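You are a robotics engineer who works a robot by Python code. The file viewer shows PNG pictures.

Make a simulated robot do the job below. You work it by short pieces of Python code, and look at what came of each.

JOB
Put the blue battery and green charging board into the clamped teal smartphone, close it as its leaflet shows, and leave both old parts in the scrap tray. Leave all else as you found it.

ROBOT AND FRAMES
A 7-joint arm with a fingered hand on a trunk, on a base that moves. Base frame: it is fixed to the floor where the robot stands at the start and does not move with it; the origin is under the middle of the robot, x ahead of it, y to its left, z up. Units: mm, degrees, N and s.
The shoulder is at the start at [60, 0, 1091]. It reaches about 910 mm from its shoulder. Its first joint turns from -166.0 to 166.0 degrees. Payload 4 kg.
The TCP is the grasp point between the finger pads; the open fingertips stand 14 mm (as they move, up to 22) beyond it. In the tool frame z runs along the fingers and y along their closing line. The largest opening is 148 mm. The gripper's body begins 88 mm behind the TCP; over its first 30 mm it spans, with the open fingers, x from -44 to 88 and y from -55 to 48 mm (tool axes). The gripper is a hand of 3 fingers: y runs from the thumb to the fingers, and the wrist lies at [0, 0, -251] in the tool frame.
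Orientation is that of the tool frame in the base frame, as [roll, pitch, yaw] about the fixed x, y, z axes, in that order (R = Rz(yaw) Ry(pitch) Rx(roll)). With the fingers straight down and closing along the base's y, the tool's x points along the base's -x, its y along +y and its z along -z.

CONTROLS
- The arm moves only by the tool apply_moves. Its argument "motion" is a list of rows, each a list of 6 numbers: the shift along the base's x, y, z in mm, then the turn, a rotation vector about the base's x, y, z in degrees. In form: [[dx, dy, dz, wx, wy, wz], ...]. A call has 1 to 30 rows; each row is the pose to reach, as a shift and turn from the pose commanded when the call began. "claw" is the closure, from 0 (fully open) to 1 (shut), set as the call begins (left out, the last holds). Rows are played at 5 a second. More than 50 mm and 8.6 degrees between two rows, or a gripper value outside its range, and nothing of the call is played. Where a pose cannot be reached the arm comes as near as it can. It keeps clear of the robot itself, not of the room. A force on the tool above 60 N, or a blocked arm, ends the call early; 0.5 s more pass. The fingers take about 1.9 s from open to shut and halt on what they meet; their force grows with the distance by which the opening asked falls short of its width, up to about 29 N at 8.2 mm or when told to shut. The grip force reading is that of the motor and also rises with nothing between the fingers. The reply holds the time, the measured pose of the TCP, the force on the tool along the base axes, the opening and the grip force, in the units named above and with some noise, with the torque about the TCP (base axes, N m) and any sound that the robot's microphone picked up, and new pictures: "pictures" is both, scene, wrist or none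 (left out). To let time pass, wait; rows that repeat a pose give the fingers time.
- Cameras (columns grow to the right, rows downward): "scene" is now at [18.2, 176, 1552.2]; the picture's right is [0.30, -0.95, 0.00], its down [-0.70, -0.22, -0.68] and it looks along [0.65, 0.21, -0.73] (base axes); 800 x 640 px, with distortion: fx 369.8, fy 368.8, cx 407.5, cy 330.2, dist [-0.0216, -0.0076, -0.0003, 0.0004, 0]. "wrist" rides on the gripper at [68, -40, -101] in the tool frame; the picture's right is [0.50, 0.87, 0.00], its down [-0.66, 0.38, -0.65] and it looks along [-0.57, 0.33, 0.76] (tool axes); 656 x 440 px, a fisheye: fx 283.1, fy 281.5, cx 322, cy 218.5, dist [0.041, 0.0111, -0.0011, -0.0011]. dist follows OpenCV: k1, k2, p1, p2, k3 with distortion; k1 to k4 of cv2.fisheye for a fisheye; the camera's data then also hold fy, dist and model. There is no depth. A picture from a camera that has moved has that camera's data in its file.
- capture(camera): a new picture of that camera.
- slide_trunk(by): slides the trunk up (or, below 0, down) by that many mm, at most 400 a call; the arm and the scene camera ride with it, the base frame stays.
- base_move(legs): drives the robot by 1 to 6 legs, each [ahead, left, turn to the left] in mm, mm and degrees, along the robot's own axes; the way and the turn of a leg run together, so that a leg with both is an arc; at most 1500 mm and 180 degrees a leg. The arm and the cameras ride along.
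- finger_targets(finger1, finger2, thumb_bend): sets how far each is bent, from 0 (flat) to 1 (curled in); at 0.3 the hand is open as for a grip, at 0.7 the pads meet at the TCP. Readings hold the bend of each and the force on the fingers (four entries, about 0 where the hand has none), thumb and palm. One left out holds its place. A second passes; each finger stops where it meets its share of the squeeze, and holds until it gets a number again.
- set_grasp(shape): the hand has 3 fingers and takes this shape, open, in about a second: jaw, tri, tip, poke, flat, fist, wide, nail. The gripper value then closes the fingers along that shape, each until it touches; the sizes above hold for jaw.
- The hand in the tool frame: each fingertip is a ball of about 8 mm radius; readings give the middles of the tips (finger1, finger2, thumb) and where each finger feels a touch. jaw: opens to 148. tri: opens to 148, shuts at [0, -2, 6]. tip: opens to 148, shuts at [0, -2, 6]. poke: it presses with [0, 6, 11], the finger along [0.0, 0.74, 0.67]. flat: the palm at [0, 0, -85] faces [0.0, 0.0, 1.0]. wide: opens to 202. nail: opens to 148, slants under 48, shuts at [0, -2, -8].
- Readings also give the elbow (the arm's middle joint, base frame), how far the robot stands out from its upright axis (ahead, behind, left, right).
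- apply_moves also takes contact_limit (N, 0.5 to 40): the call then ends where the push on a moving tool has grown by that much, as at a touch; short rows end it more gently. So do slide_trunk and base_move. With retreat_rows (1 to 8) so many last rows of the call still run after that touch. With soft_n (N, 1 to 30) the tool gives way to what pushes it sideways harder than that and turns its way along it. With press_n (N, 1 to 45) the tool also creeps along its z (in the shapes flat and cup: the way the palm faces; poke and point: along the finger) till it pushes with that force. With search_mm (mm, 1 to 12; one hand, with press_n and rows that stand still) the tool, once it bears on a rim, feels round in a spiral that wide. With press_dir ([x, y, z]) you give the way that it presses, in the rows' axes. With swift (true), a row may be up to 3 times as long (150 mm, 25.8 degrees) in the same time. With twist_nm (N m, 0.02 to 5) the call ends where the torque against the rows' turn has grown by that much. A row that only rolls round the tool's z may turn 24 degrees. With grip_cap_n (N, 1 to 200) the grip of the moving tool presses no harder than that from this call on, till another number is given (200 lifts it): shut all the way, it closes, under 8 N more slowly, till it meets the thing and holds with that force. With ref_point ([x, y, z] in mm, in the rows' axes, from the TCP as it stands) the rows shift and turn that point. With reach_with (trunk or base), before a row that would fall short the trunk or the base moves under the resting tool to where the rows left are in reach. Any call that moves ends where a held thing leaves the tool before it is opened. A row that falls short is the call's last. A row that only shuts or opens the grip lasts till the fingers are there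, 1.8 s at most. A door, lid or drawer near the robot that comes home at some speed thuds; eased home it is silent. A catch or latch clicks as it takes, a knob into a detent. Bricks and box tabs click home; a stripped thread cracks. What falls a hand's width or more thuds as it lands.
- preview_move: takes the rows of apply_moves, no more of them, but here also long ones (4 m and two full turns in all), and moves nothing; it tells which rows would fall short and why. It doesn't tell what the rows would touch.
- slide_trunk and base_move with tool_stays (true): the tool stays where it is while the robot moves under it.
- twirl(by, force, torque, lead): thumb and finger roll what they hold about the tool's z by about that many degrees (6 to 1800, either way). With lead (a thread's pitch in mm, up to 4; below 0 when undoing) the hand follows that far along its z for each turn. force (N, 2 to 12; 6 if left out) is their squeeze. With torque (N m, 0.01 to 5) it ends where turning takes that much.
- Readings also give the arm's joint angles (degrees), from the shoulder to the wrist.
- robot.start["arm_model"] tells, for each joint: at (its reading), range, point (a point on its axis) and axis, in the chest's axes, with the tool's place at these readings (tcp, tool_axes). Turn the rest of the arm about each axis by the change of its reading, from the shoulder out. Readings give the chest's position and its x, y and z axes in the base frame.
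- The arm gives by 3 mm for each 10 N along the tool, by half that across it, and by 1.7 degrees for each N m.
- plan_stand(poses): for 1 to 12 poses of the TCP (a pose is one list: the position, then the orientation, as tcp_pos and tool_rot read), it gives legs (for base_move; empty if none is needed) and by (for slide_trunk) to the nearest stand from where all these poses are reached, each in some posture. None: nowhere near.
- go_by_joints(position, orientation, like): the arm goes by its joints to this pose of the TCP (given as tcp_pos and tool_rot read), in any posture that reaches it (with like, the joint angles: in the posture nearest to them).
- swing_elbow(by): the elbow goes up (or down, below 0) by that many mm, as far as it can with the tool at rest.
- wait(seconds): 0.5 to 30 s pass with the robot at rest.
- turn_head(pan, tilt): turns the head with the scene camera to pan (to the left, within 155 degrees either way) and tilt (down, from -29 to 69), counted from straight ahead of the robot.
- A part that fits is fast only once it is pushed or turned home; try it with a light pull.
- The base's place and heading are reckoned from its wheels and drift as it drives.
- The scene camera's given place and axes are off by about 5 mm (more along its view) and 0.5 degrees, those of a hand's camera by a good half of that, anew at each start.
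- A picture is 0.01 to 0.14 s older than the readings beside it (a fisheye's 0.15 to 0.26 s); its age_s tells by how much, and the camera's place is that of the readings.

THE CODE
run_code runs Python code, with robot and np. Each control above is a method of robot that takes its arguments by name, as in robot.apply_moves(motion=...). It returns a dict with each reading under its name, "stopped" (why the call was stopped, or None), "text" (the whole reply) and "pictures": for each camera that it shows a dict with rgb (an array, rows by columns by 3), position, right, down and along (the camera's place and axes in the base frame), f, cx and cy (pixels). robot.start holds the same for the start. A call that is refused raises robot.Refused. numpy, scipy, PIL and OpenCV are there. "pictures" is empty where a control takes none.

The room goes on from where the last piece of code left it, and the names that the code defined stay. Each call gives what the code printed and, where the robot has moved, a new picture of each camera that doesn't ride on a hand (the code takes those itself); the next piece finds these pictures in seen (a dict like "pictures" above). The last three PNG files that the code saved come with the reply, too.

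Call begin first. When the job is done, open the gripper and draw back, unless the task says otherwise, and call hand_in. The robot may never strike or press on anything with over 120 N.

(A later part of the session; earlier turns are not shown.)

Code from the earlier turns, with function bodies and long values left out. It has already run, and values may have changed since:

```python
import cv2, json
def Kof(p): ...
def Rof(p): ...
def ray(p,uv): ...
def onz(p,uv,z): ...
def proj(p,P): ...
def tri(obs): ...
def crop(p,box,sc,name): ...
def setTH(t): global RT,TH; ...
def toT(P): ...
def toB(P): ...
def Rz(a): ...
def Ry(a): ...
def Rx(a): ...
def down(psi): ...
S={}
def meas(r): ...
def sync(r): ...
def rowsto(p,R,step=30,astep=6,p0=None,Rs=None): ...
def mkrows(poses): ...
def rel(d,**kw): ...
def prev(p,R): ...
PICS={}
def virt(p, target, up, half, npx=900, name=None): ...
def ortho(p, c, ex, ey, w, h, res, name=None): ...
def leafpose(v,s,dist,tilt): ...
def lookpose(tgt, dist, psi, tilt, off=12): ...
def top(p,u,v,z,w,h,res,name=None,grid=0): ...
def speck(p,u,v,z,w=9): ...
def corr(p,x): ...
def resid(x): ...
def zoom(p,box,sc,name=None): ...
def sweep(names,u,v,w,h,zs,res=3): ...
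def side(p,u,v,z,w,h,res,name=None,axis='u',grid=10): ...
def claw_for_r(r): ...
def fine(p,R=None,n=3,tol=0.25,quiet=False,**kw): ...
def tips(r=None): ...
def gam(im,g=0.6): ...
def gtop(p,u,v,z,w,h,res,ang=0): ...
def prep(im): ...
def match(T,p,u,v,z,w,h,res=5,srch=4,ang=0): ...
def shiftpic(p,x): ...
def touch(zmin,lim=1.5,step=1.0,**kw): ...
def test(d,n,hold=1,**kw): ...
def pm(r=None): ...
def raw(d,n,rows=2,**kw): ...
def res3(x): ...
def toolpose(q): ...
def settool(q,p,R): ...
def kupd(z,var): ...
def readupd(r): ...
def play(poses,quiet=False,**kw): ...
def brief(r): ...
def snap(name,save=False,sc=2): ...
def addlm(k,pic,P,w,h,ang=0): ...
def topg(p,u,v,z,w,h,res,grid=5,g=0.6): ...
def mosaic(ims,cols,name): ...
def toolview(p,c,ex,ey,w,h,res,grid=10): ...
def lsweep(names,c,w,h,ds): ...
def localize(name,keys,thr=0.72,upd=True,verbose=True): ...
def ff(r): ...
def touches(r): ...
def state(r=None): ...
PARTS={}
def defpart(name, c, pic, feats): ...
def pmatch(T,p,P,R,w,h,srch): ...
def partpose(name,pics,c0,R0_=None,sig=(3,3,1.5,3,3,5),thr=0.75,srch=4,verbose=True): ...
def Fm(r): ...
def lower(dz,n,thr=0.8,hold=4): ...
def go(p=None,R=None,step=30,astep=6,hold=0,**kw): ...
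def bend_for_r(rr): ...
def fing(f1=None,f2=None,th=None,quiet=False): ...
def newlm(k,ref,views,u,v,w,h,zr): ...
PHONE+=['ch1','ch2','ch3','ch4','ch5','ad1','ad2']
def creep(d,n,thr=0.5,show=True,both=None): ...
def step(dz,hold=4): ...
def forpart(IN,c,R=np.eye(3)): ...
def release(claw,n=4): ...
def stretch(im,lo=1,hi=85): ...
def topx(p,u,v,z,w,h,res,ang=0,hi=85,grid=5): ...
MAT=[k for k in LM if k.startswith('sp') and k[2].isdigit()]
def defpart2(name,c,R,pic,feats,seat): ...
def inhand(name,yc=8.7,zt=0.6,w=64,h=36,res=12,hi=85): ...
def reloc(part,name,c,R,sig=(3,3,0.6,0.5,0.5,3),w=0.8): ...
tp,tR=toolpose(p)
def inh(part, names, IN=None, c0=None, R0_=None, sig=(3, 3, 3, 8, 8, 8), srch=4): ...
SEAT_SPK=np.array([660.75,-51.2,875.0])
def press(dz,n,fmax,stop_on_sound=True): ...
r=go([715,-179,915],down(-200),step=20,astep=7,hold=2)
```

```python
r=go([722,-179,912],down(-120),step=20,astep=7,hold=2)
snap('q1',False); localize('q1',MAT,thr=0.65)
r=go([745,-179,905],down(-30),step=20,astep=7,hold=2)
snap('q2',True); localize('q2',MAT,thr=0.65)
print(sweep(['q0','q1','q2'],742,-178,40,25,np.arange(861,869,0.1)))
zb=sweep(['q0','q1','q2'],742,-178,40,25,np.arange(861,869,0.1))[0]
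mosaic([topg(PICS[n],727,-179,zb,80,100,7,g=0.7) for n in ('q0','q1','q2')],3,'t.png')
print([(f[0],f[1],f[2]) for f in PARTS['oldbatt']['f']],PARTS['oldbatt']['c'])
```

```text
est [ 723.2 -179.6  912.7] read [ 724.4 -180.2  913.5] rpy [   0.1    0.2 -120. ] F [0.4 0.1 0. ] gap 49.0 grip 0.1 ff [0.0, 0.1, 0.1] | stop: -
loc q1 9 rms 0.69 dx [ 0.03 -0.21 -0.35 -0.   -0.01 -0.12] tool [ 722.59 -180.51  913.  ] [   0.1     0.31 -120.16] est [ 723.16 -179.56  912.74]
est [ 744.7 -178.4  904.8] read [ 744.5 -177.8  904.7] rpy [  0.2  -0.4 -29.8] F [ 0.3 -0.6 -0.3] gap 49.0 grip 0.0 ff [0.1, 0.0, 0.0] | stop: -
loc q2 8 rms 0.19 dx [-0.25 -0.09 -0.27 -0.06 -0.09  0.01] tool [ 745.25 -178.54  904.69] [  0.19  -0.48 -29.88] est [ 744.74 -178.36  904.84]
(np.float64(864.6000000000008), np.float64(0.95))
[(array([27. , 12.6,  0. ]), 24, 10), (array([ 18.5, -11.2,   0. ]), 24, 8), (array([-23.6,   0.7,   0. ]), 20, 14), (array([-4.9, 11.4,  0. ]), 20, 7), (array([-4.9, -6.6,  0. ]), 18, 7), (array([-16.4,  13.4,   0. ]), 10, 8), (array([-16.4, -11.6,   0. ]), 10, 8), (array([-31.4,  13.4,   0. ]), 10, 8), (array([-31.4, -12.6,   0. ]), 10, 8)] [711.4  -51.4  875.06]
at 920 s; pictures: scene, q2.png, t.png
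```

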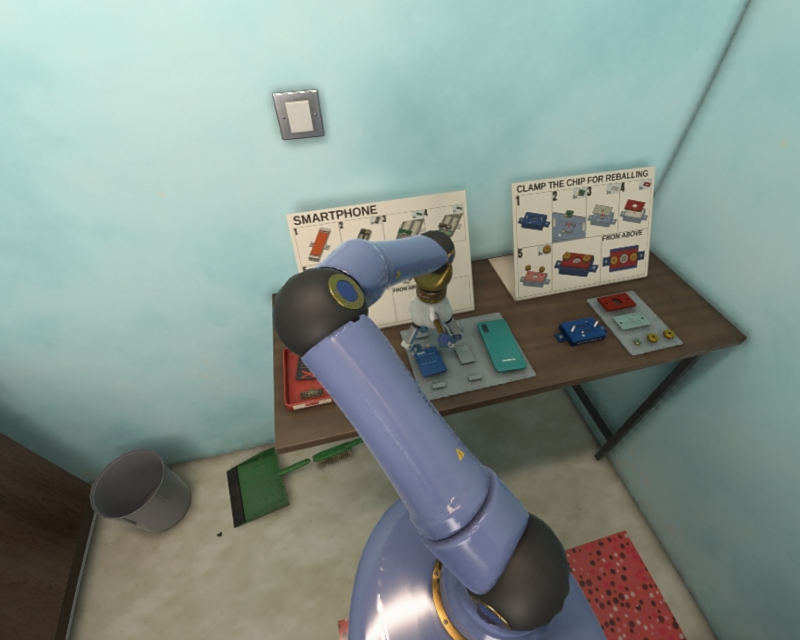

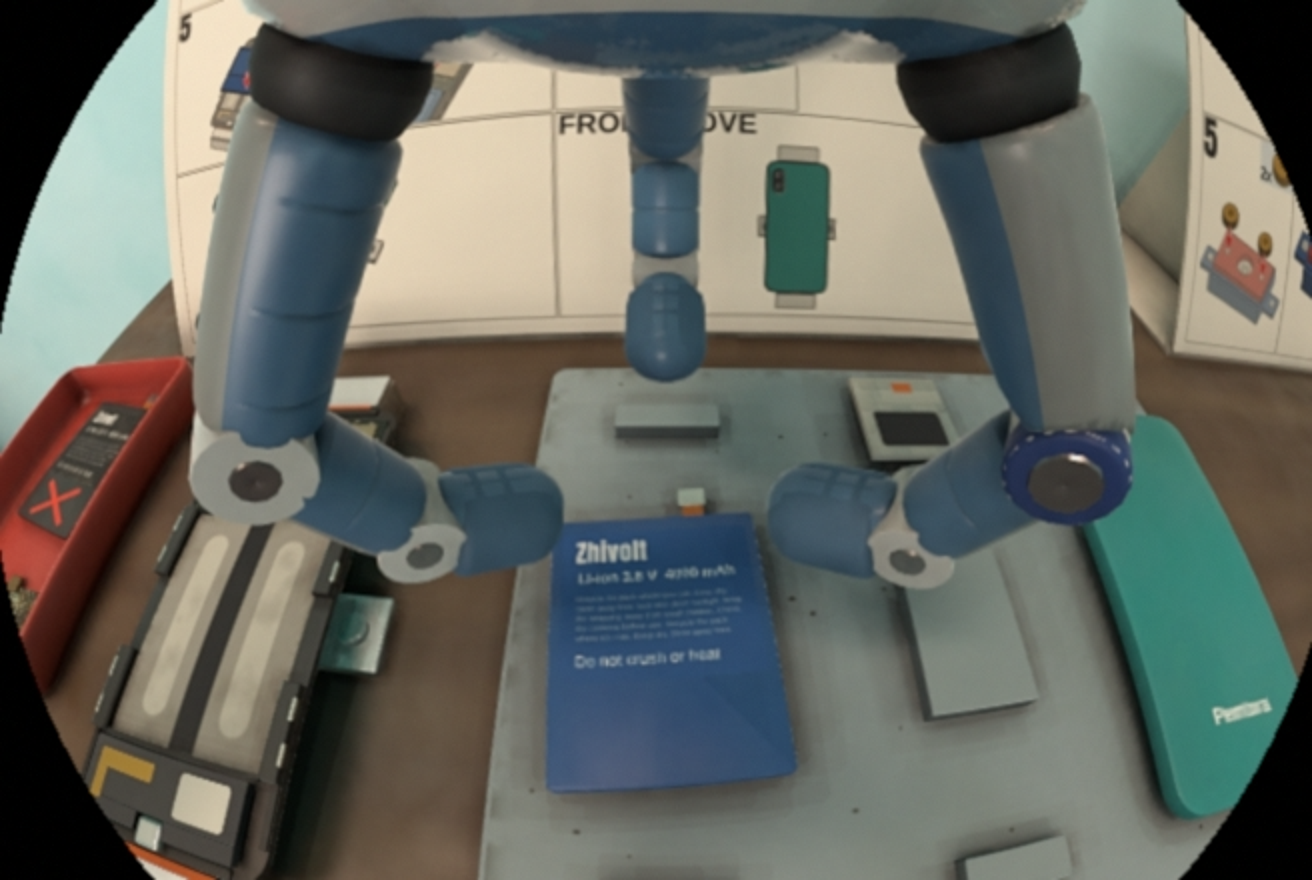

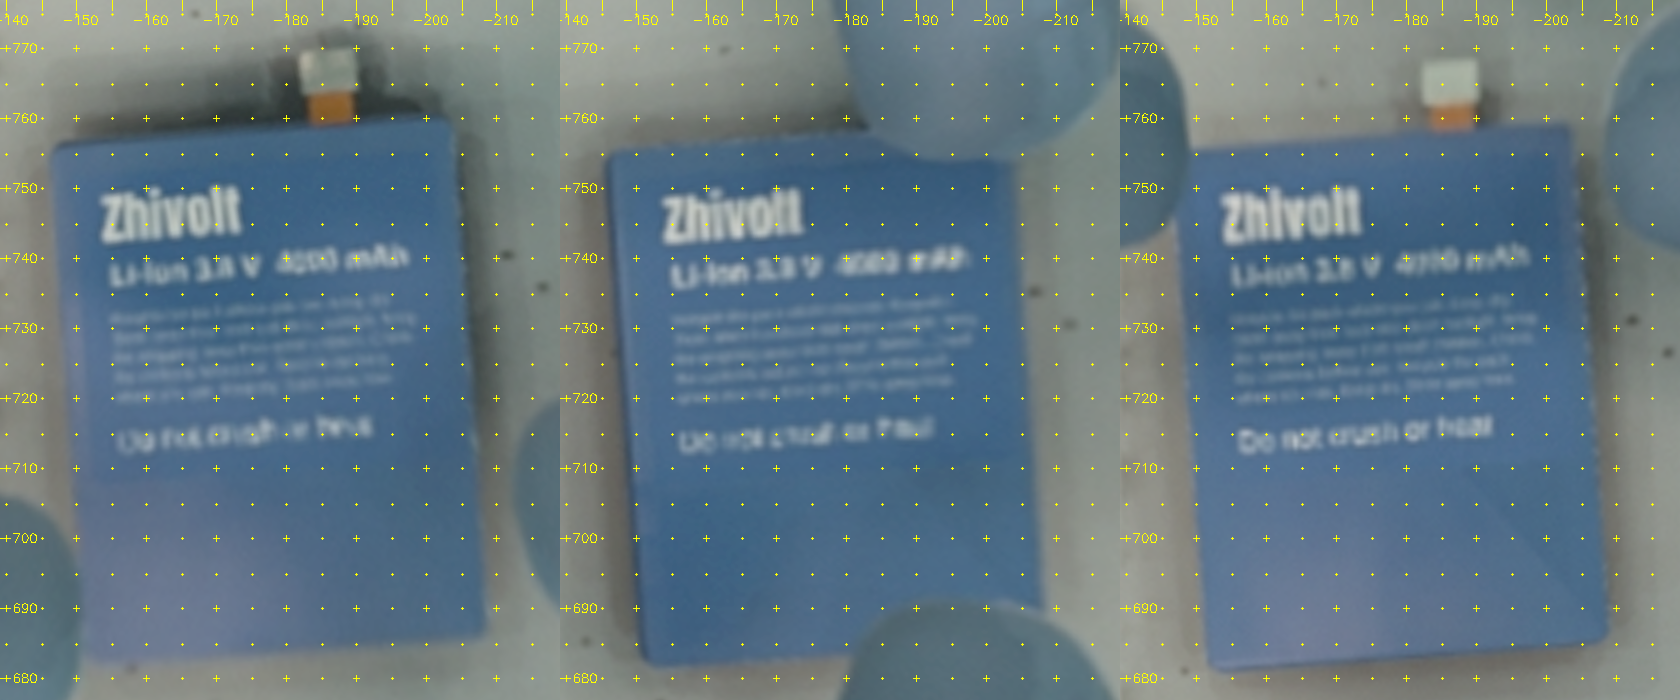

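```python
PARTS['ob2']=dict(c=PARTS['oldbatt']['c'],f=[PARTS['oldbatt']['f'][i] for i in (0,1,3,4)])
for n in ('q0','q1','q2'):
    partpose('ob2',PICS[n],(721,-178,864.6),Rz(3.6),sig=(3,3,0.2,0.3,0.3,5),thr=0.6)
res=partpose('ob2',[PICS[n] for n in ('q0','q1','q2')],(721,-178,864.6),Rz(3.6),sig=(3,3,1,0.5,0.5,5),thr=0.6)
BB=res
def pview(p,c,R,w,h,res,L,W,g=0.7):
    im=gam(ortho(p,c,R@[0,-1,0],R@[1,0,0],w,h,res),g).copy()
    pts=[(-W/2,-L/2),(W/2,-L/2),(W/2,L/2),(-W/2,L/2)]
    P=[np.array([(w/2+x)*res-.5,(h/2-y)*res-.5]) for x,y in pts]
    for i in range(4):
        for t in np.linspace(0,1,25): cv2.circle(im,tuple((P[i]+(P[(i+1)%4]-P[i])*t).round().astype(int).tolist()),1,(255,0,255),-1)
    return im
ims=[pview(PICS[n],BB[0]+BB[1]@[5,0,0]*0,BB[1],70,104,7,75.8,57.8) for n in ('q0','q2')]
ims+=[pview(PICS[n],PARTS['oldbatt']['c'],np.eye(3),70,104,7,75.8,57.8) for n in ('b1','b2')]
mosaic(ims,4,'t.png')
```

```text
ob2 [0, 1, 2, 3] rms 0.2 c [ 720.6  -177.64  864.68] rpy [0.06 0.01 3.96] sd [0.11 0.1  0.21 0.3  0.29 0.24] | to seat [   9.2  -126.24  -10.38]
ob2 [0, 1, 2, 3] rms 0.09 c [ 720.29 -177.87  864.63] rpy [-0.05 -0.04  4.1 ] sd [0.07 0.12 0.19 0.28 0.29 0.24] | to seat [   8.89 -126.47  -10.43]
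ob2 [0, 1, 2, 3] rms 0.19 c [ 720.43 -177.75  864.69] rpy [-0.01 -0.11  4.09] sd [0.13 0.09 0.21 0.29 0.3  0.24] | to seat [   9.03 -126.35  -10.37]
ob2 [0, 1, 2, 3, 0, 1, 2, 3, 0, 1, 2, 3] rms 0.25 c [ 720.43 -177.76  864.71] rpy [-0.02 -0.08  4.08] sd [0.06 0.06 0.14 0.38 0.36 0.16] | to seat [   9.03 -126.36  -10.35]
at 920 s; pictures: t.png
```

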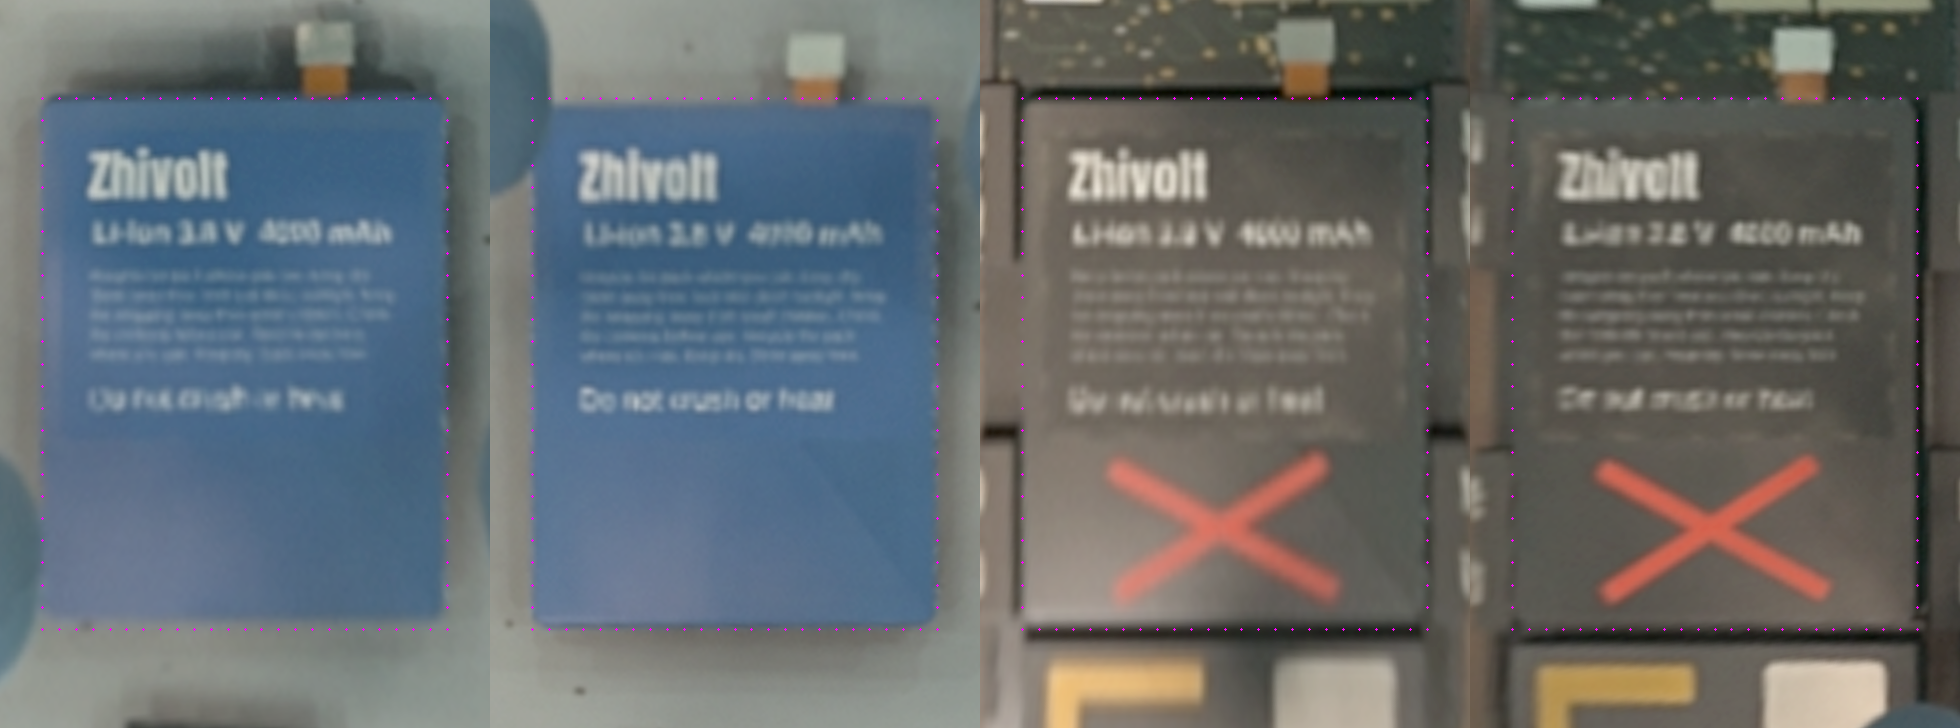

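```python
SEAT_BATT=np.array([711.4,-51.4,875.06])
BB=(BB[0],Rz(4.05))
feats=[(27,18,0,12,10),(27,7,0,12,10),(18.5,14,0,16,7),(18.5,-3,0,14,7),(18.5,-16,0,12,7),(-4.9,16,0,14,7),(-4.9,2,0,14,7),(-4.9,-10,0,12,7),(7,18,0,12,14),(7,-15,0,14,14)]
defpart2('batt',BB[0],BB[1],PICS['q2'],feats,SEAT_BATT)
for n in ('q0','q1'): partpose('batt',PICS[n],*BB)
tg=BB[0]+BB[1]@np.array([17.3,0,0])
Rb=down(-30+4.05)
r=go([tg[0],tg[1],880],Rb,step=10,claw=claw_for_r(41),hold=5); state(r)
snap('q3',True); reloc('batt','q3',*BB)
r=go([tg[0],tg[1],874],Rb,step=5,hold=2)
snap('q4',True); reloc('batt','q4',*BB); state()
```

```text
batt [0, 1, 2, 3, 4, 5, 6, 7, 8] rms 0.07 c [ 720.6  -177.7   864.65] rpy [-0.4  -0.33  4.14] sd [0.18 0.06 0.38 0.64 0.58 0.18] | to seat [   9.2  -126.3   -10.41]
batt [0, 1, 2, 3, 4, 5, 6, 7, 8, 9] rms 0.11 c [ 720.36 -178.09  864.07] rpy [-0.21  0.37  3.85] sd [0.05 0.23 0.47 0.54 0.62 0.19] | to seat [   8.96 -126.69  -10.99]
est [ 737.6 -176.6  880. ] read [ 737.2 -176.7  880. ] rpy [  0.1   0.1 -25.9] F [ 0.3  0.1 -0.1] gap 65.9 grip 0.1 ff [0.1, 0.0, 0.0] | stop: -
 tips [[715.5, -143.1, 877.7], [778.7, -173.2, 878.1], [719.4, -214.0, 878.4]] 
 touch None tool tips [[34.5, 20.4, 2.3], [-35.5, 21.0, 1.9], [0.0, -41.6, 1.6]]
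batt [0, 1, 2, 3, 4, 5, 6, 7] rms 0.1 c [ 720.44 -178.11  866.36] rpy [-0.14 -0.16  4.09] sd [0.19 0.05 0.34 0.32 0.33 0.13] | to seat [   9.04 -126.71   -8.7 ]
 tool by part [ 737.06 -176.17  880.87] est [ 737.63 -176.56  880.  ]
est [ 737.8 -176.4  874.1] read [ 738.4 -175.5  875. ] rpy [  0.1   0.1 -25.9] F [ 0.  0. -0.] gap 65.9 grip 0.1 ff [0.1, 0.0, 0.1] | stop: -
batt [0, 1, 2, 3, 4, 5, 6, 7] rms 0.08 c [ 720.78 -178.22  863.7 ] rpy [0.01 0.22 4.08] sd [0.19 0.05 0.33 0.3  0.32 0.13] | to seat [   9.38 -126.82  -11.36]
 tool by part [ 738.09 -175.99  873.72] est [ 737.76 -176.43  874.13]
 tips [[715.9, -142.6, 871.5], [779.1, -172.7, 871.9], [719.8, -213.5, 872.2]] 
 touch None tool tips [[34.5, 20.4, 2.3], [-35.5, 21.0, 1.9], [0.0, -41.6, 1.6]]
at 924 s; pictures: scene, q3.png, q4.png
```

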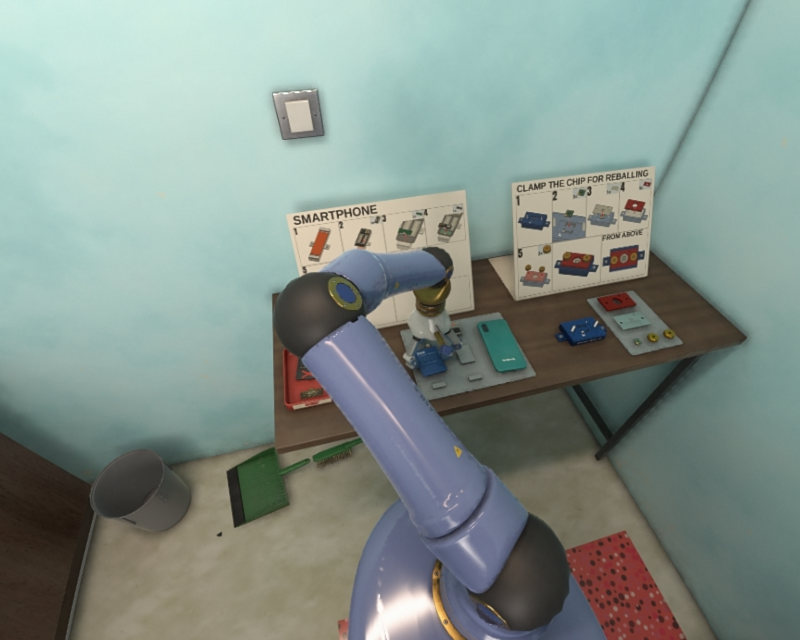

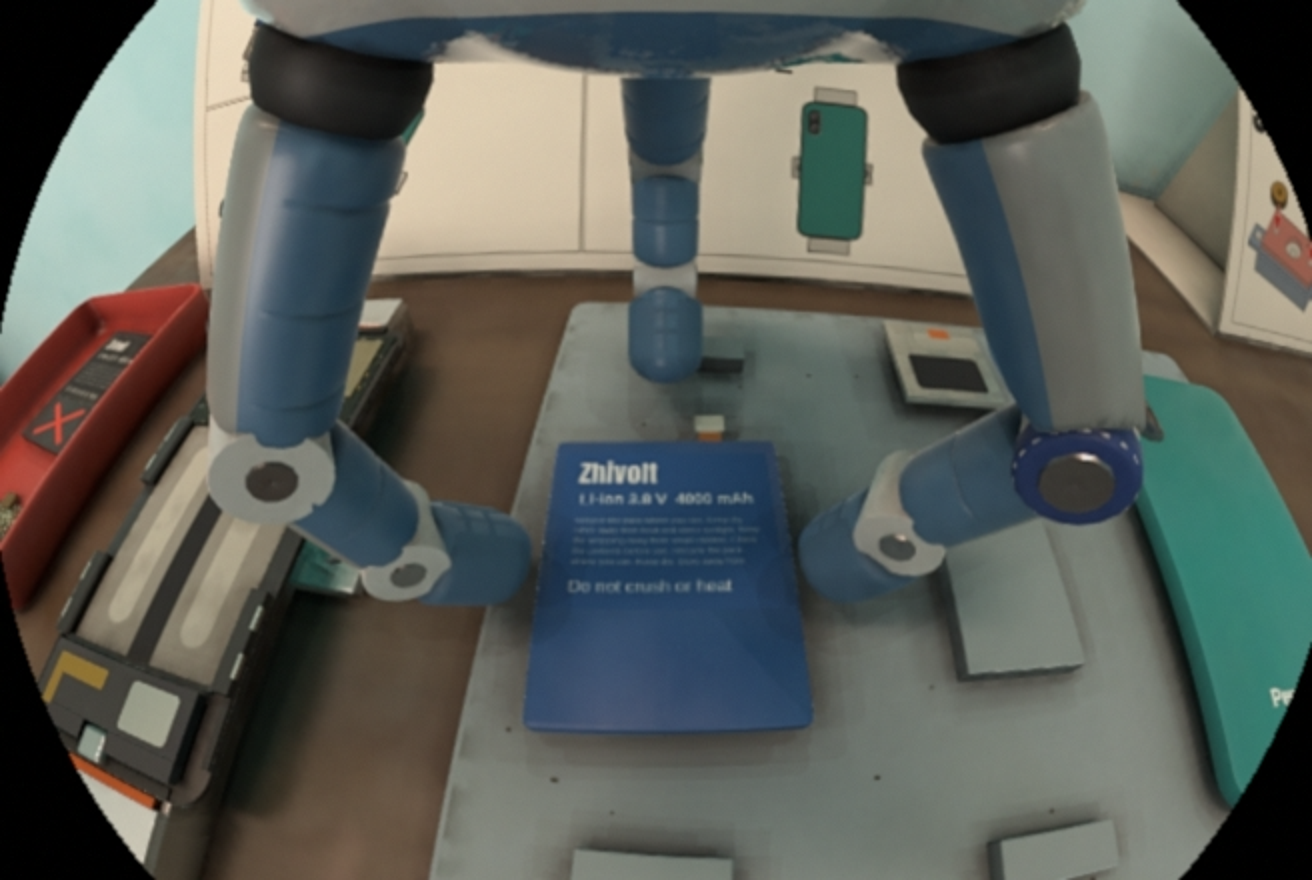

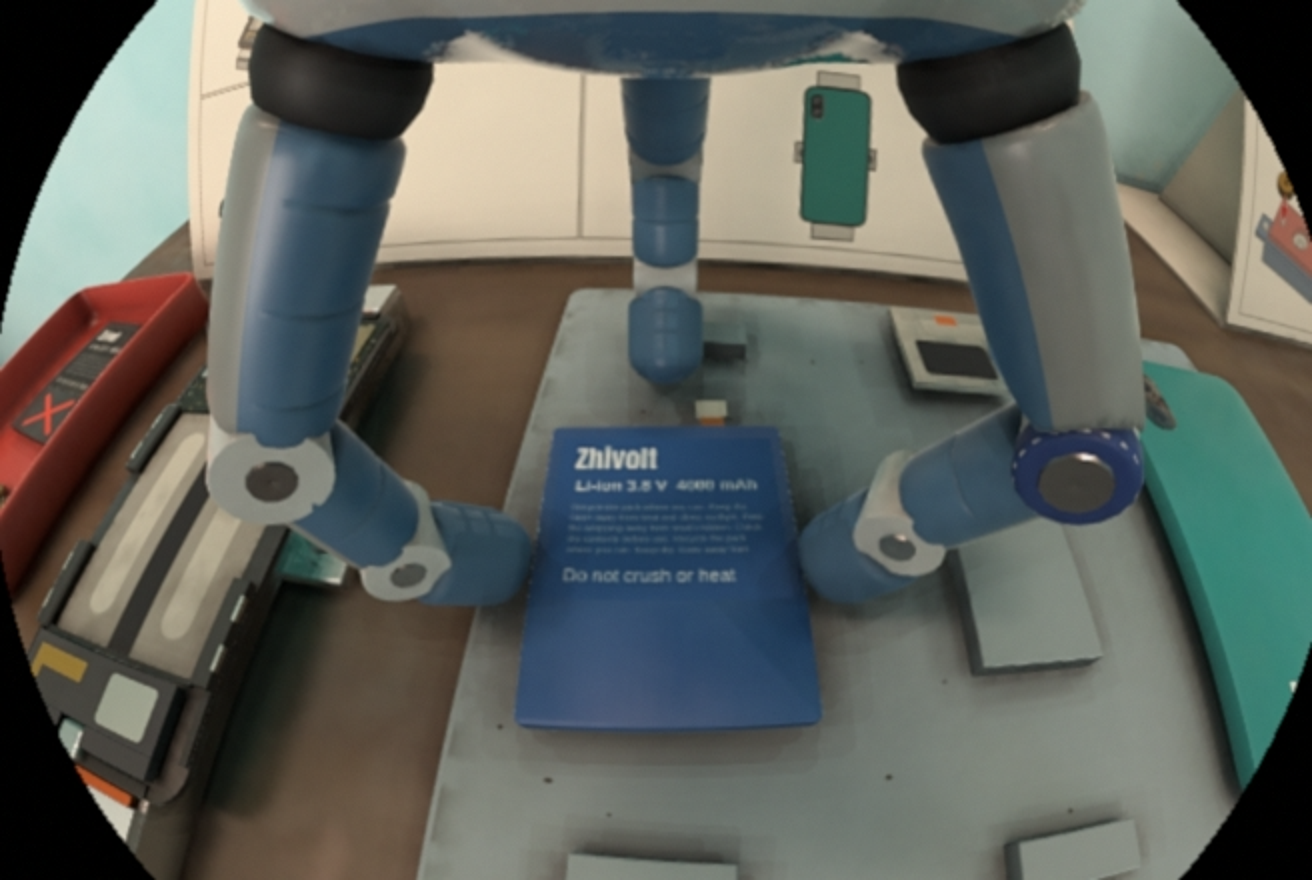

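```python
r=go([tg[0],tg[1],872.5],Rb,step=5,hold=1)
r=creep([0,0,-0.7],7,thr=0.3); state(r)
snap('q5',True); res=partpose('batt',PICS['q5'],*BB); print(toolpose(PICS['q5'])[0])
```

```text
est [ 737.8 -176.5  872.5] read [ 738.7 -176.2  872.5] rpy [  0.1   0.2 -25.9] F [ 0.5 -0.1  0.2] gap 65.9 grip 0.0 ff [0.2, 0.1, 0.1] | stop: -
[ 737.78 -176.5   871.8 ] [0.1 0.1 0. ] [ 0.2  0.2 -0. ] None 
[ 737.88 -176.39  871.02] [0.4 0.  0.2] [0.2 0.4 0.8] [[715.7, -149.1, 864.9], None, None] 
 tips [[715.8, -142.9, 868.7], [779.0, -173.0, 869.1], [719.7, -213.8, 869.4]] 
 touch [[715.7, -149.1, 864.9], None, None] tool tips [[34.5, 20.4, 2.3], [-35.5, 21.0, 1.9], [0.0, -41.6, 1.6]]
batt [0, 1, 2, 3, 4, 5, 6, 7] rms 0.04 c [ 721.6  -177.64  865.24] rpy [ 0.11 -0.18  4.08] sd [0.19 0.05 0.33 0.34 0.34 0.13] | to seat [  10.2  -126.24   -9.82]
[ 738.99 -176.53  872.05]
at 927 s; pictures: scene, q5.png
```

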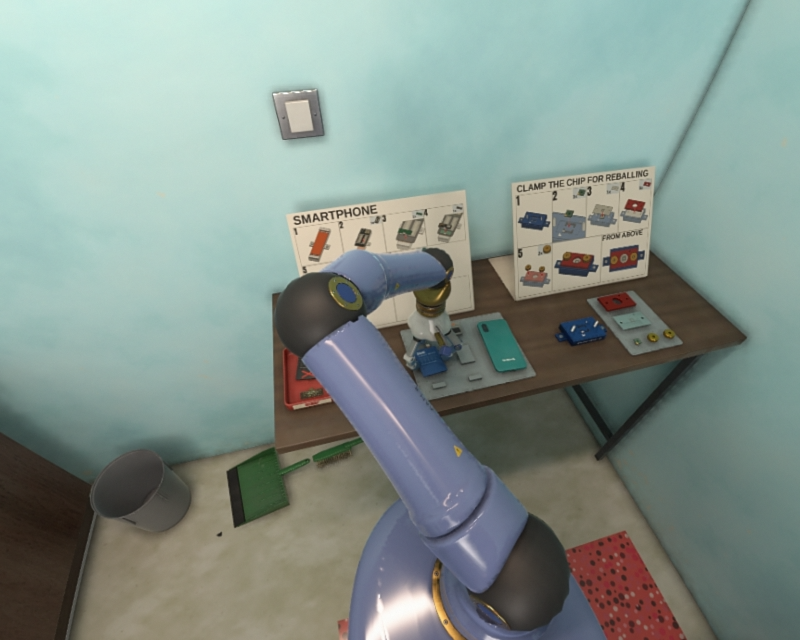

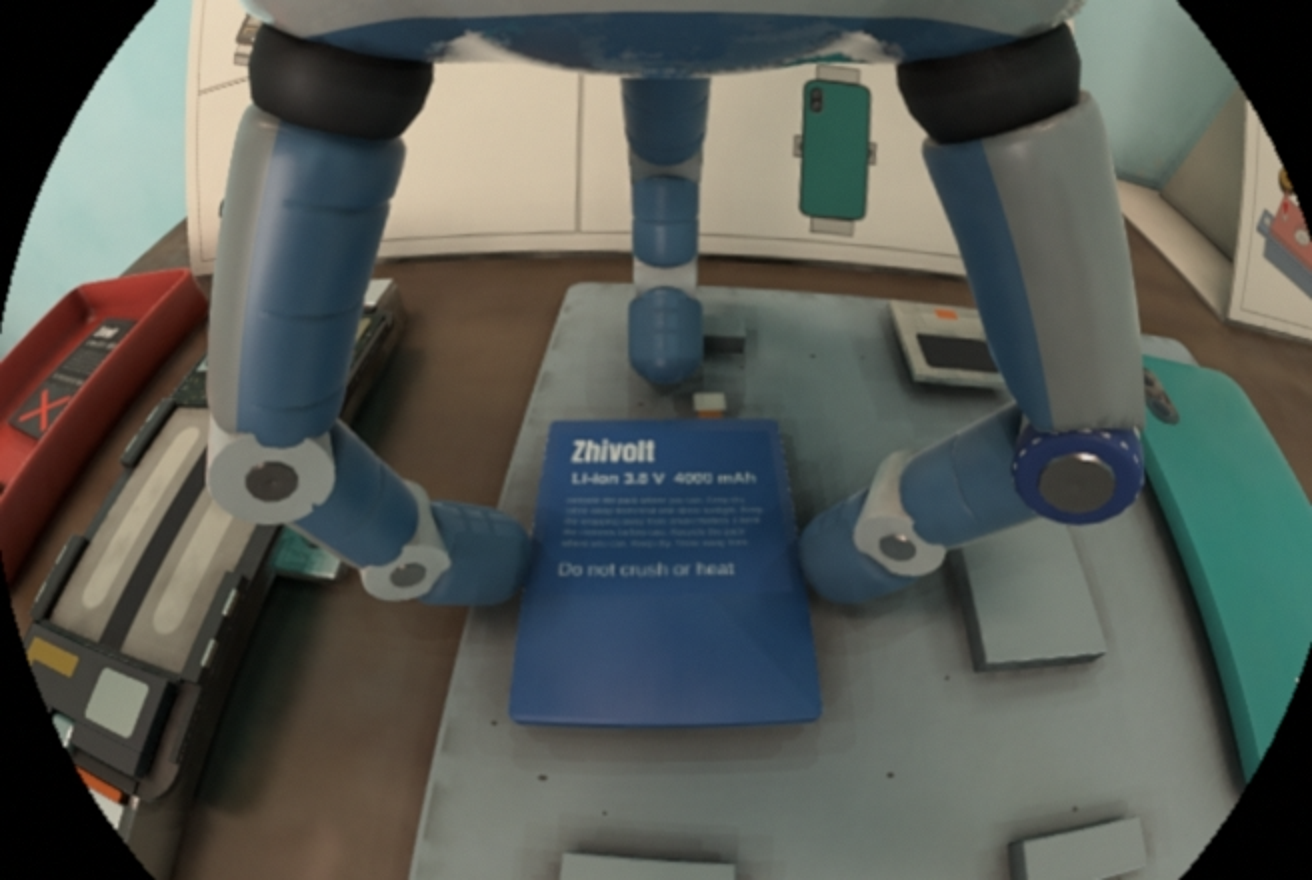

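```python
r=rel([0,0,3],hold=0)
tg=BB[0]+BB[1]@np.array([21.5,0,0])
r=go([tg[0],tg[1],876],Rb,claw=claw_for_r(45),hold=5); state(r)
r=go([tg[0],tg[1],872],Rb,hold=1)
r=creep([0,0,-1.0],3,thr=0.3); state(r)
snap('q6',False); reloc('batt','q6',*BB)
r=go(claw=claw_for_r(37),grip_cap_n=6,hold=10); state(r)
r=robot.wait(seconds=1); S['r']=r; brief(r); state(r)
snap('q7',True); res=partpose('batt',PICS['q7'],*BB); tp,tR=toolpose(PICS['q7']); IN=(tR.T@(res[0]-tp),tR.T@res[1]); print(res[0]-tp)
```

```text
est [ 737.9 -176.4  874.1] read [ 738.5 -176.5  874.4] rpy [  0.1   0.1 -25.9] F [ 0.3 -0.3  0.3] gap 65.9 grip 0.1 ff [0.0, 0.1, 0.1] | stop: -
est [ 741.9 -176.2  876. ] read [ 742.2 -175.3  876.2] rpy [  0.1   0.1 -25.9] F [ 0.  -0.   0.2] gap 72.4 grip 0.1 ff [0.0, 0.0, 0.0] | stop: -
 tips [[716.6, -139.0, 869.7], [786.6, -173.7, 869.6], [722.3, -216.8, 870.0]] 
 touch None tool tips [[39.0, 22.3, 6.3], [-39.1, 21.8, 6.4], [-0.1, -45.1, 6.0]]
est [ 741.9 -176.3  871.9] read [ 742.7 -176.4  871.3] rpy [  0.1   0.1 -25.9] F [ 0.6  0.5 -0.3] gap 72.4 grip 0.0 ff [0.0, 0.0, 0.1] | stop: -
[ 741.94 -176.25  870.94] [0.  0.  0.1] [ 0.1 -0.4 -0.2] None 
[ 741.98 -176.21  870.03] [0.  0.1 0. ] [-0.3  0.1 -0.4] None 
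[ 742.07 -176.26  869.1 ] [0.  0.1 0. ] [ 0.1 -0.7 -0.3] None 
 tips [[716.8, -139.1, 862.8], [786.8, -173.8, 862.7], [722.4, -216.9, 863.1]] 
 touch None tool tips [[39.0, 22.3, 6.3], [-39.1, 21.8, 6.4], [-0.1, -45.1, 6.0]]
batt [0, 1, 2, 3, 4, 5, 6, 7, 8, 9] rms 0.06 c [ 721.2  -177.84  864.88] rpy [0.06 0.12 4.28] sd [0.13 0.04 0.23 0.27 0.27 0.12] | to seat [   9.8  -126.44  -10.18]
 tool by part [ 741.94 -176.54  869.7 ] est [ 742.07 -176.26  869.1 ]
est [ 742.  -176.5  869.6] read [ 743.  -176.7  870. ] rpy [  0.1   0.2 -25.9] F [-0.2 -0.   0.8] gap 61.6 grip 5.9 ff [6.2, 0.0, 5.6] | stop: -
 tips [[721.3, -143.3, 868.3], [771.8, -174.3, 871.0], [725.3, -210.7, 868.5]] 
 touch [[720.0, -146.8, 860.8], None, [725.3, -204.5, 867.9]] tool tips [[33.1, 20.8, 1.3], [-25.9, 15.0, -1.4], [0.0, -38.1, 1.1]]
est [ 742.  -176.5  869.6] read [ 743.  -176.7  870. ] rpy [  0.1   0.2 -25.9] F [0.  0.2 0.8] gap 61.6 grip 6.5 ff [6.1, 0.0, 5.4] | stop: -
 tips [[721.3, -143.3, 868.3], [771.8, -174.3, 871.0], [725.3, -210.7, 868.5]] 
 touch [[720.9, -147.2, 860.7], None, [724.6, -204.4, 867.3]] tool tips [[33.1, 20.8, 1.3], [-25.9, 15.0, -1.4], [0.0, -38.1, 1.1]]
partpose: too few
Traceback (most recent call last):
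  File "code112", line 9, in <module>
    snap('q7',True); res=partpose('batt',PICS['q7'],*BB); tp,tR=toolpose(PICS['q7']); IN=(tR.T@(res[0]-tp),tR.T@res[1]); print(res[0]-tp)
                                                                                                ~~~^^^
TypeError: 'NoneType' object is not subscriptable
at 936 s; pictures: scene, q7.png
```

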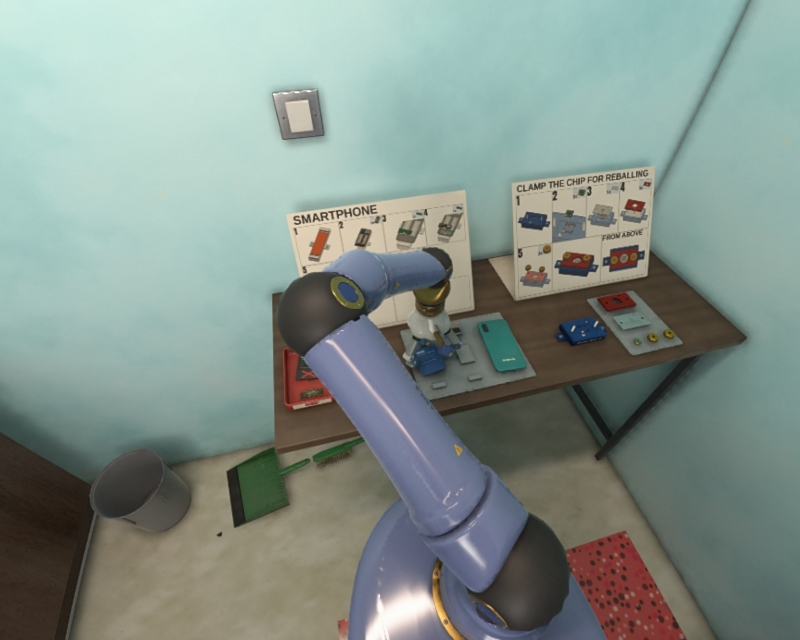

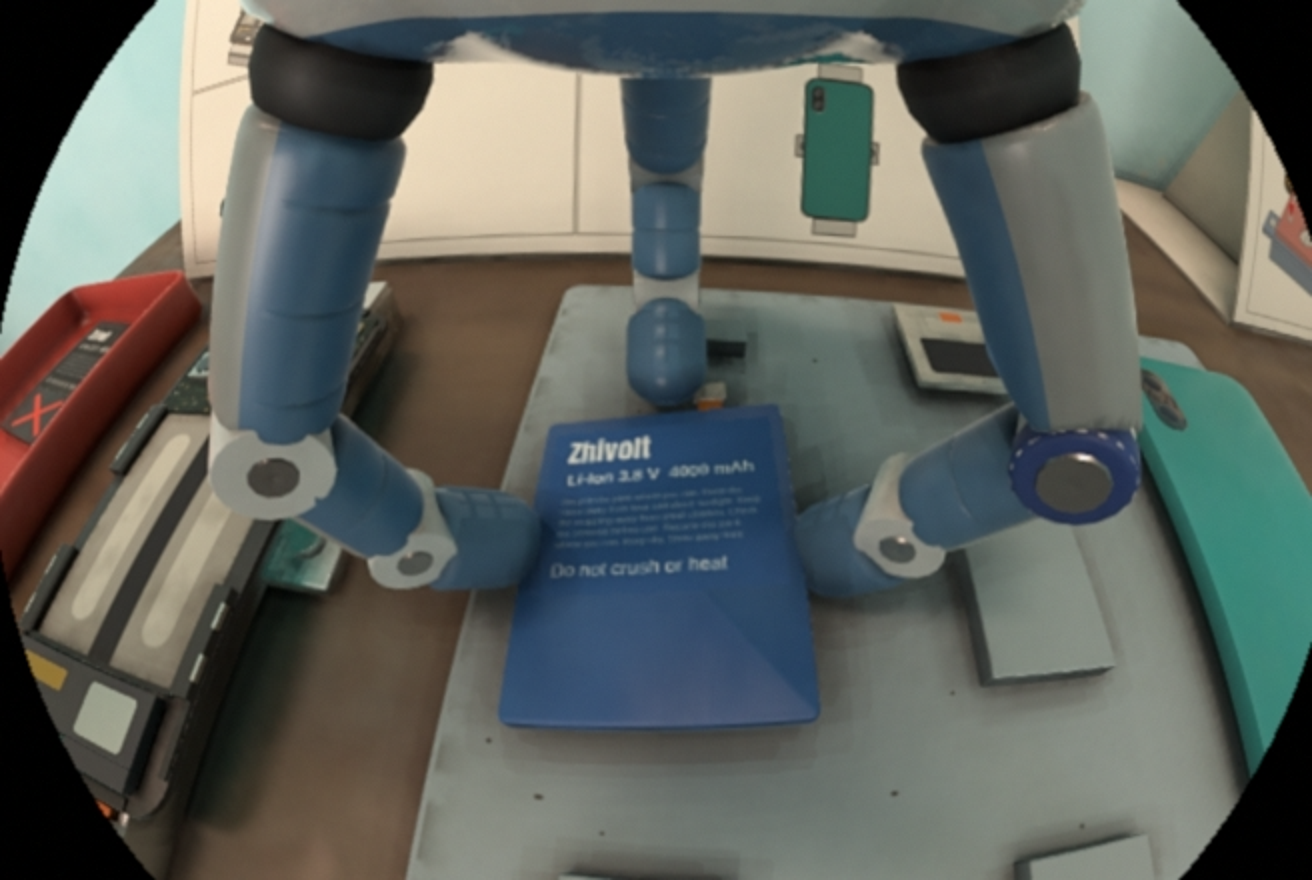

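```python
res=partpose('batt',PICS['q7'],BB[0]+[0,0,0.5],Rx(-6)@BB[1],sig=(3,3,3,5,5,5),srch=5)
r=go(claw=claw_for_r(41),hold=4); state(r)
r=release(claw_for_r(45))
r=rel([0,0,7],step=3,hold=1)
snap('q8',True); localize('q8',MAT,thr=0.65)
res=partpose('batt',PICS['q8'],*BB); print(toolpose(PICS['q8'])[0],res[0]-toolpose(PICS['q8'])[0])
```

```text
batt [0, 1, 2, 3, 4, 5, 6, 7, 9] rms 0.07 c [ 724.04 -176.19  867.  ] rpy [-8.76  0.29  2.74] sd [0.17 0.04 0.28 0.31 0.32 0.13] | to seat [  12.64 -124.79   -8.06]
est [ 742.  -176.5  869.6] read [ 743.1 -176.6  870.1] rpy [  0.1   0.2 -25.9] F [0.2 0.3 0.9] gap 67.4 grip 0.0 ff [0.8, 0.1, 0.1] | stop: -
 tips [[721.2, -141.6, 866.3], [774.4, -174.1, 867.0], [724.0, -213.4, 865.7]] 
 touch [[721.7, -147.8, 861.4], None, None] tool tips [[33.9, 22.3, 3.3], [-28.1, 16.3, 2.6], [0.0, -41.0, 3.9]]
est [ 742.  -176.5  869.6] read [ 743.1 -176.7  869.9] rpy [  0.1   0.1 -25.9] F [0.2 0.1 0.3] gap 73.2 grip 0.0 ff [0.0, 0.1, 0.0] | stop: -
 tips [[716.7, -138.6, 864.4], [786.7, -173.1, 862.9], [722.2, -217.6, 863.3]] 
 touch None tool tips [[39.3, 23.0, 5.2], [-38.8, 22.6, 6.7], [-0.2, -45.6, 6.3]]
est [ 741.9 -176.5  876.6] read [ 741.3 -176.3  877.1] rpy [  0.1   0.1 -25.9] F [-0.5 -0.9  0.2] gap 73.2 grip 0.0 ff [0.0, 0.0, 0.0] | stop: -
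loc q8 7 rms 0.42 dx [ 0.57 -0.11 -0.33 -0.03  0.   -0.17] tool [ 741.17 -176.55  876.13] [  0.02   0.09 -26.09] est [ 741.9  -176.47  876.63]
batt [0, 1, 2, 3, 4, 5, 6, 7, 9] rms 0.09 c [ 722.43 -177.32  864.49] rpy [-0.14  0.25  2.53] sd [0.18 0.04 0.34 0.36 0.37 0.14] | to seat [  11.03 -125.92  -10.57]
[ 741.17 -176.55  876.13] [-18.74  -0.78 -11.64]
at 941 s; pictures: scene, q8.png
```

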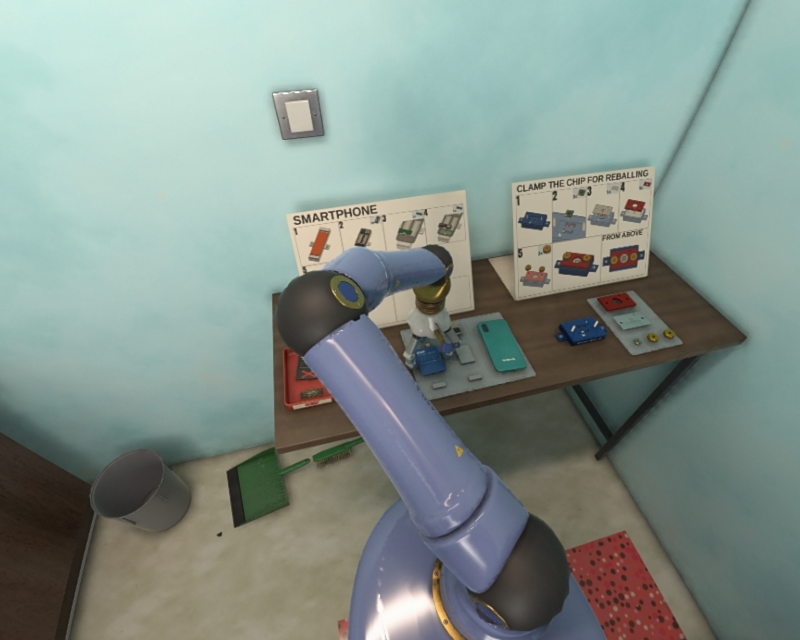

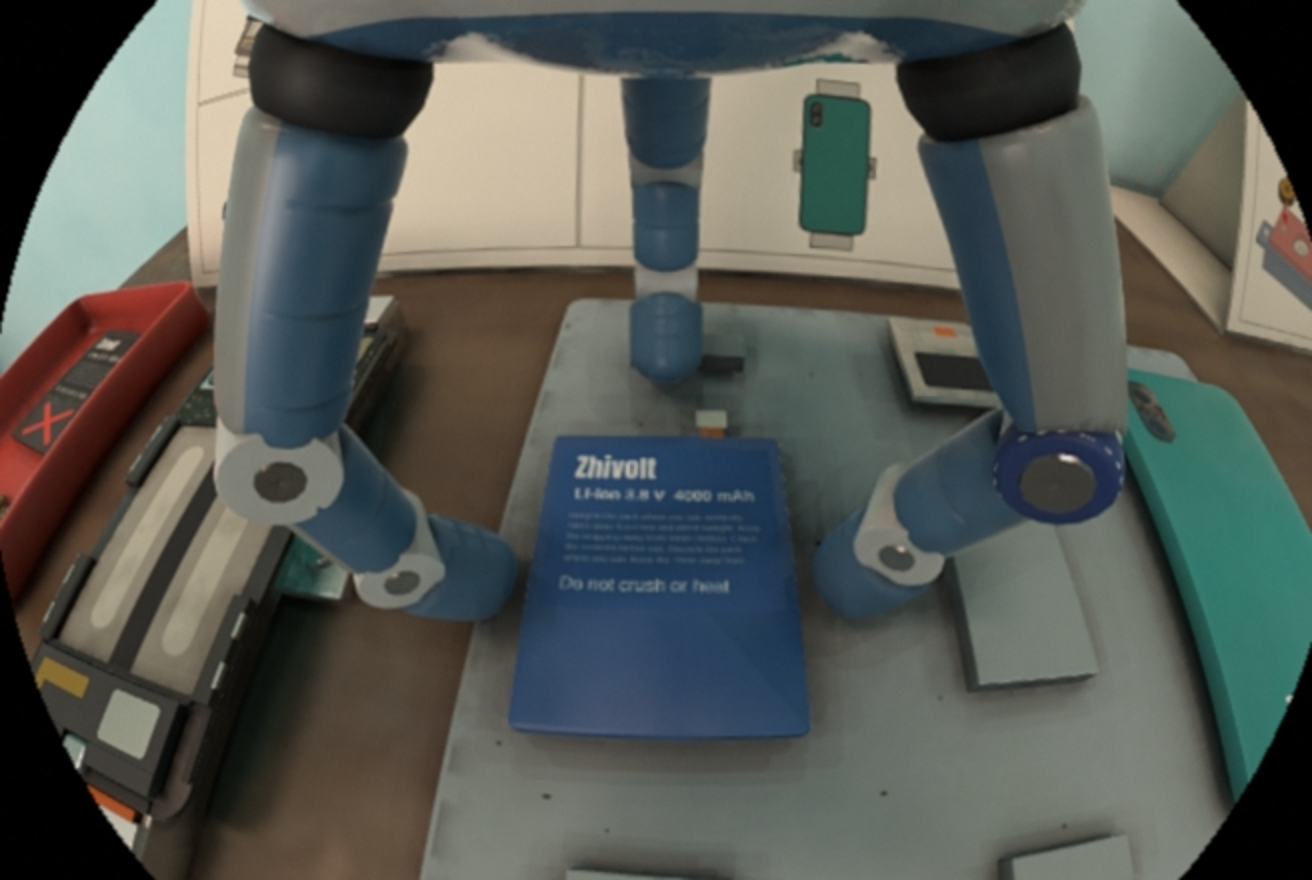

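```python
BB=(np.array([722.5,-177.32,864.65]),Rz(2.55)); Rb=down(-30+2.55)
tg=BB[0]+BB[1]@np.array([19.3,0,0])
r=go([tg[0],tg[1],875],Rb,claw=claw_for_r(40.5),hold=6); state(r)
snap('q9',False); reloc('batt','q9',*BB)
r=go([tg[0],tg[1],873],Rb,hold=1)
r=creep([0,0,-0.6],3,thr=0.35); state(r)
snap('q10',False); reloc('batt','q10',*BB)
```

```text
est [ 741.8 -176.5  875. ] read [ 741.4 -177.3  874.8] rpy [  0.1   0.1 -27.3] F [-0.   0.2  0.6] gap 63.4 grip 1.4 ff [0.8, 0.0, 0.9] | stop: -
 tips [[722.9, -146.2, 873.9], [775.9, -174.8, 874.9], [724.7, -209.3, 874.2]] 
 touch [[720.4, -151.1, 865.3], None, [720.3, -208.2, 865.5]] tool tips [[30.7, 18.2, 1.1], [-29.5, 17.3, 0.1], [0.0, -37.0, 0.8]]
partpose: too few
est [ 741.7 -176.5  875. ] read [ 741.5 -177.1  875. ] rpy [  0.1   0.1 -27.3] F [0.  0.1 0.8] gap 63.4 grip 0.0 ff [0.0, 0.0, 0.1] | stop: stopped in row 2: the held thing left the tool; the commande
[ 741.74 -176.54  873.95] [0.  0.  0.2] [ 0.3 -0.4  0.2] None 
[ 741.74 -176.54  873.35] [0.  0.  0.2] [ 0.2 -0.3  0.1] None 
[ 741.72 -176.49  872.8 ] [0.  0.1 0.8] [ 0.1 -0.1  0.6] [None, None, [722.9, -208.1, 864.6]] 
 tips [[719.5, -143.2, 870.4], [781.7, -175.3, 870.7], [722.8, -211.8, 870.6]] 
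 touch [None, None, [722.9, -208.1, 864.6]] tool tips [[35.1, 19.3, 2.4], [-34.9, 19.5, 2.1], [0.5, -40.0, 2.2]]
batt [0, 1, 2, 3, 4, 5, 6, 7] rms 0.07 c [ 724.   -180.79  865.25] rpy [ 2.25 -0.23  1.65] sd [0.18 0.05 0.3  0.36 0.29 0.14] | to seat [  12.6  -129.39   -9.81]
 tool by part [ 739.9  -173.83  872.19] est [ 741.72 -176.49  872.8 ]
at 947 s; pictures: scene
```

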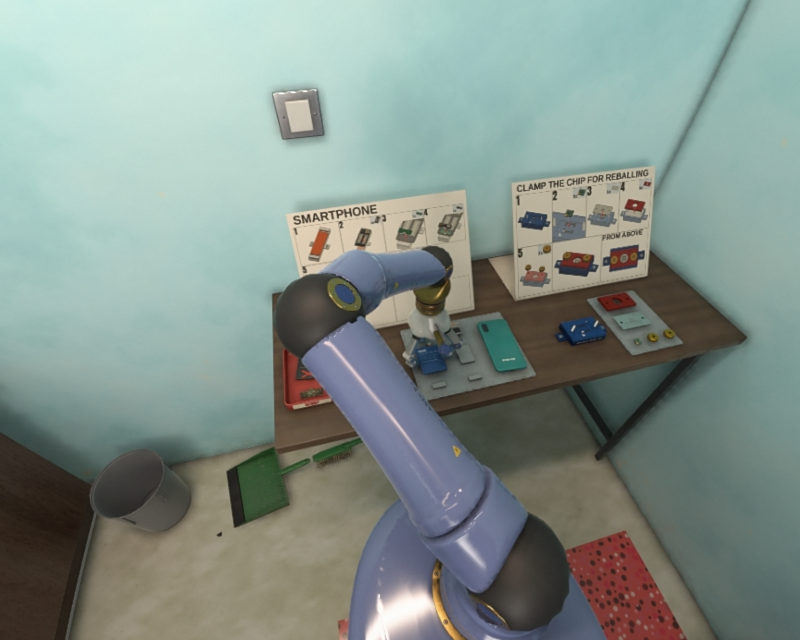

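```python
S['p']=np.array([741.72,-176.49,872.8])
r=rel([0,0,10],step=4,hold=1)
snap('q11',False); localize('q11',MAT,thr=0.65)
res=partpose('batt',PICS['q11'],(724,-180.5,864.7),Rz(1.7)); print(toolpose(PICS['q11'])[0],res[0]-toolpose(PICS['q11'])[0])
mosaic([zoom(PICS[n],(170,50,490,280),2.5) for n in ('q8','q9','q10','q11')],2,'t.png')
```

```text
est [ 741.7 -176.4  883.1] read [ 741.5 -175.3  883.8] rpy [  0.1   0.  -27.3] F [-0.6  0.4 -0.7] gap 63.7 grip 0.0 ff [0.0, 0.0, 0.0] | stop: -
loc q11 6 rms 0.17 dx [-1.9   0.35  0.5  -0.04 -0.04 -0.05] tool [ 741.03 -176.79  882.53] [  0.03  -0.05 -27.35] est [ 741.71 -176.4   883.05]
batt [0, 1, 2, 3, 4, 5, 6, 7, 9] rms 0.05 c [ 724.01 -180.51  864.09] rpy [-0.17 -0.36  1.7 ] sd [0.18 0.05 0.35 0.38 0.39 0.15] | to seat [  12.61 -129.11  -10.97]
[ 741.03 -176.79  882.53] [-17.02  -3.72 -18.45]
at 948 s; pictures: scene, t.png
```

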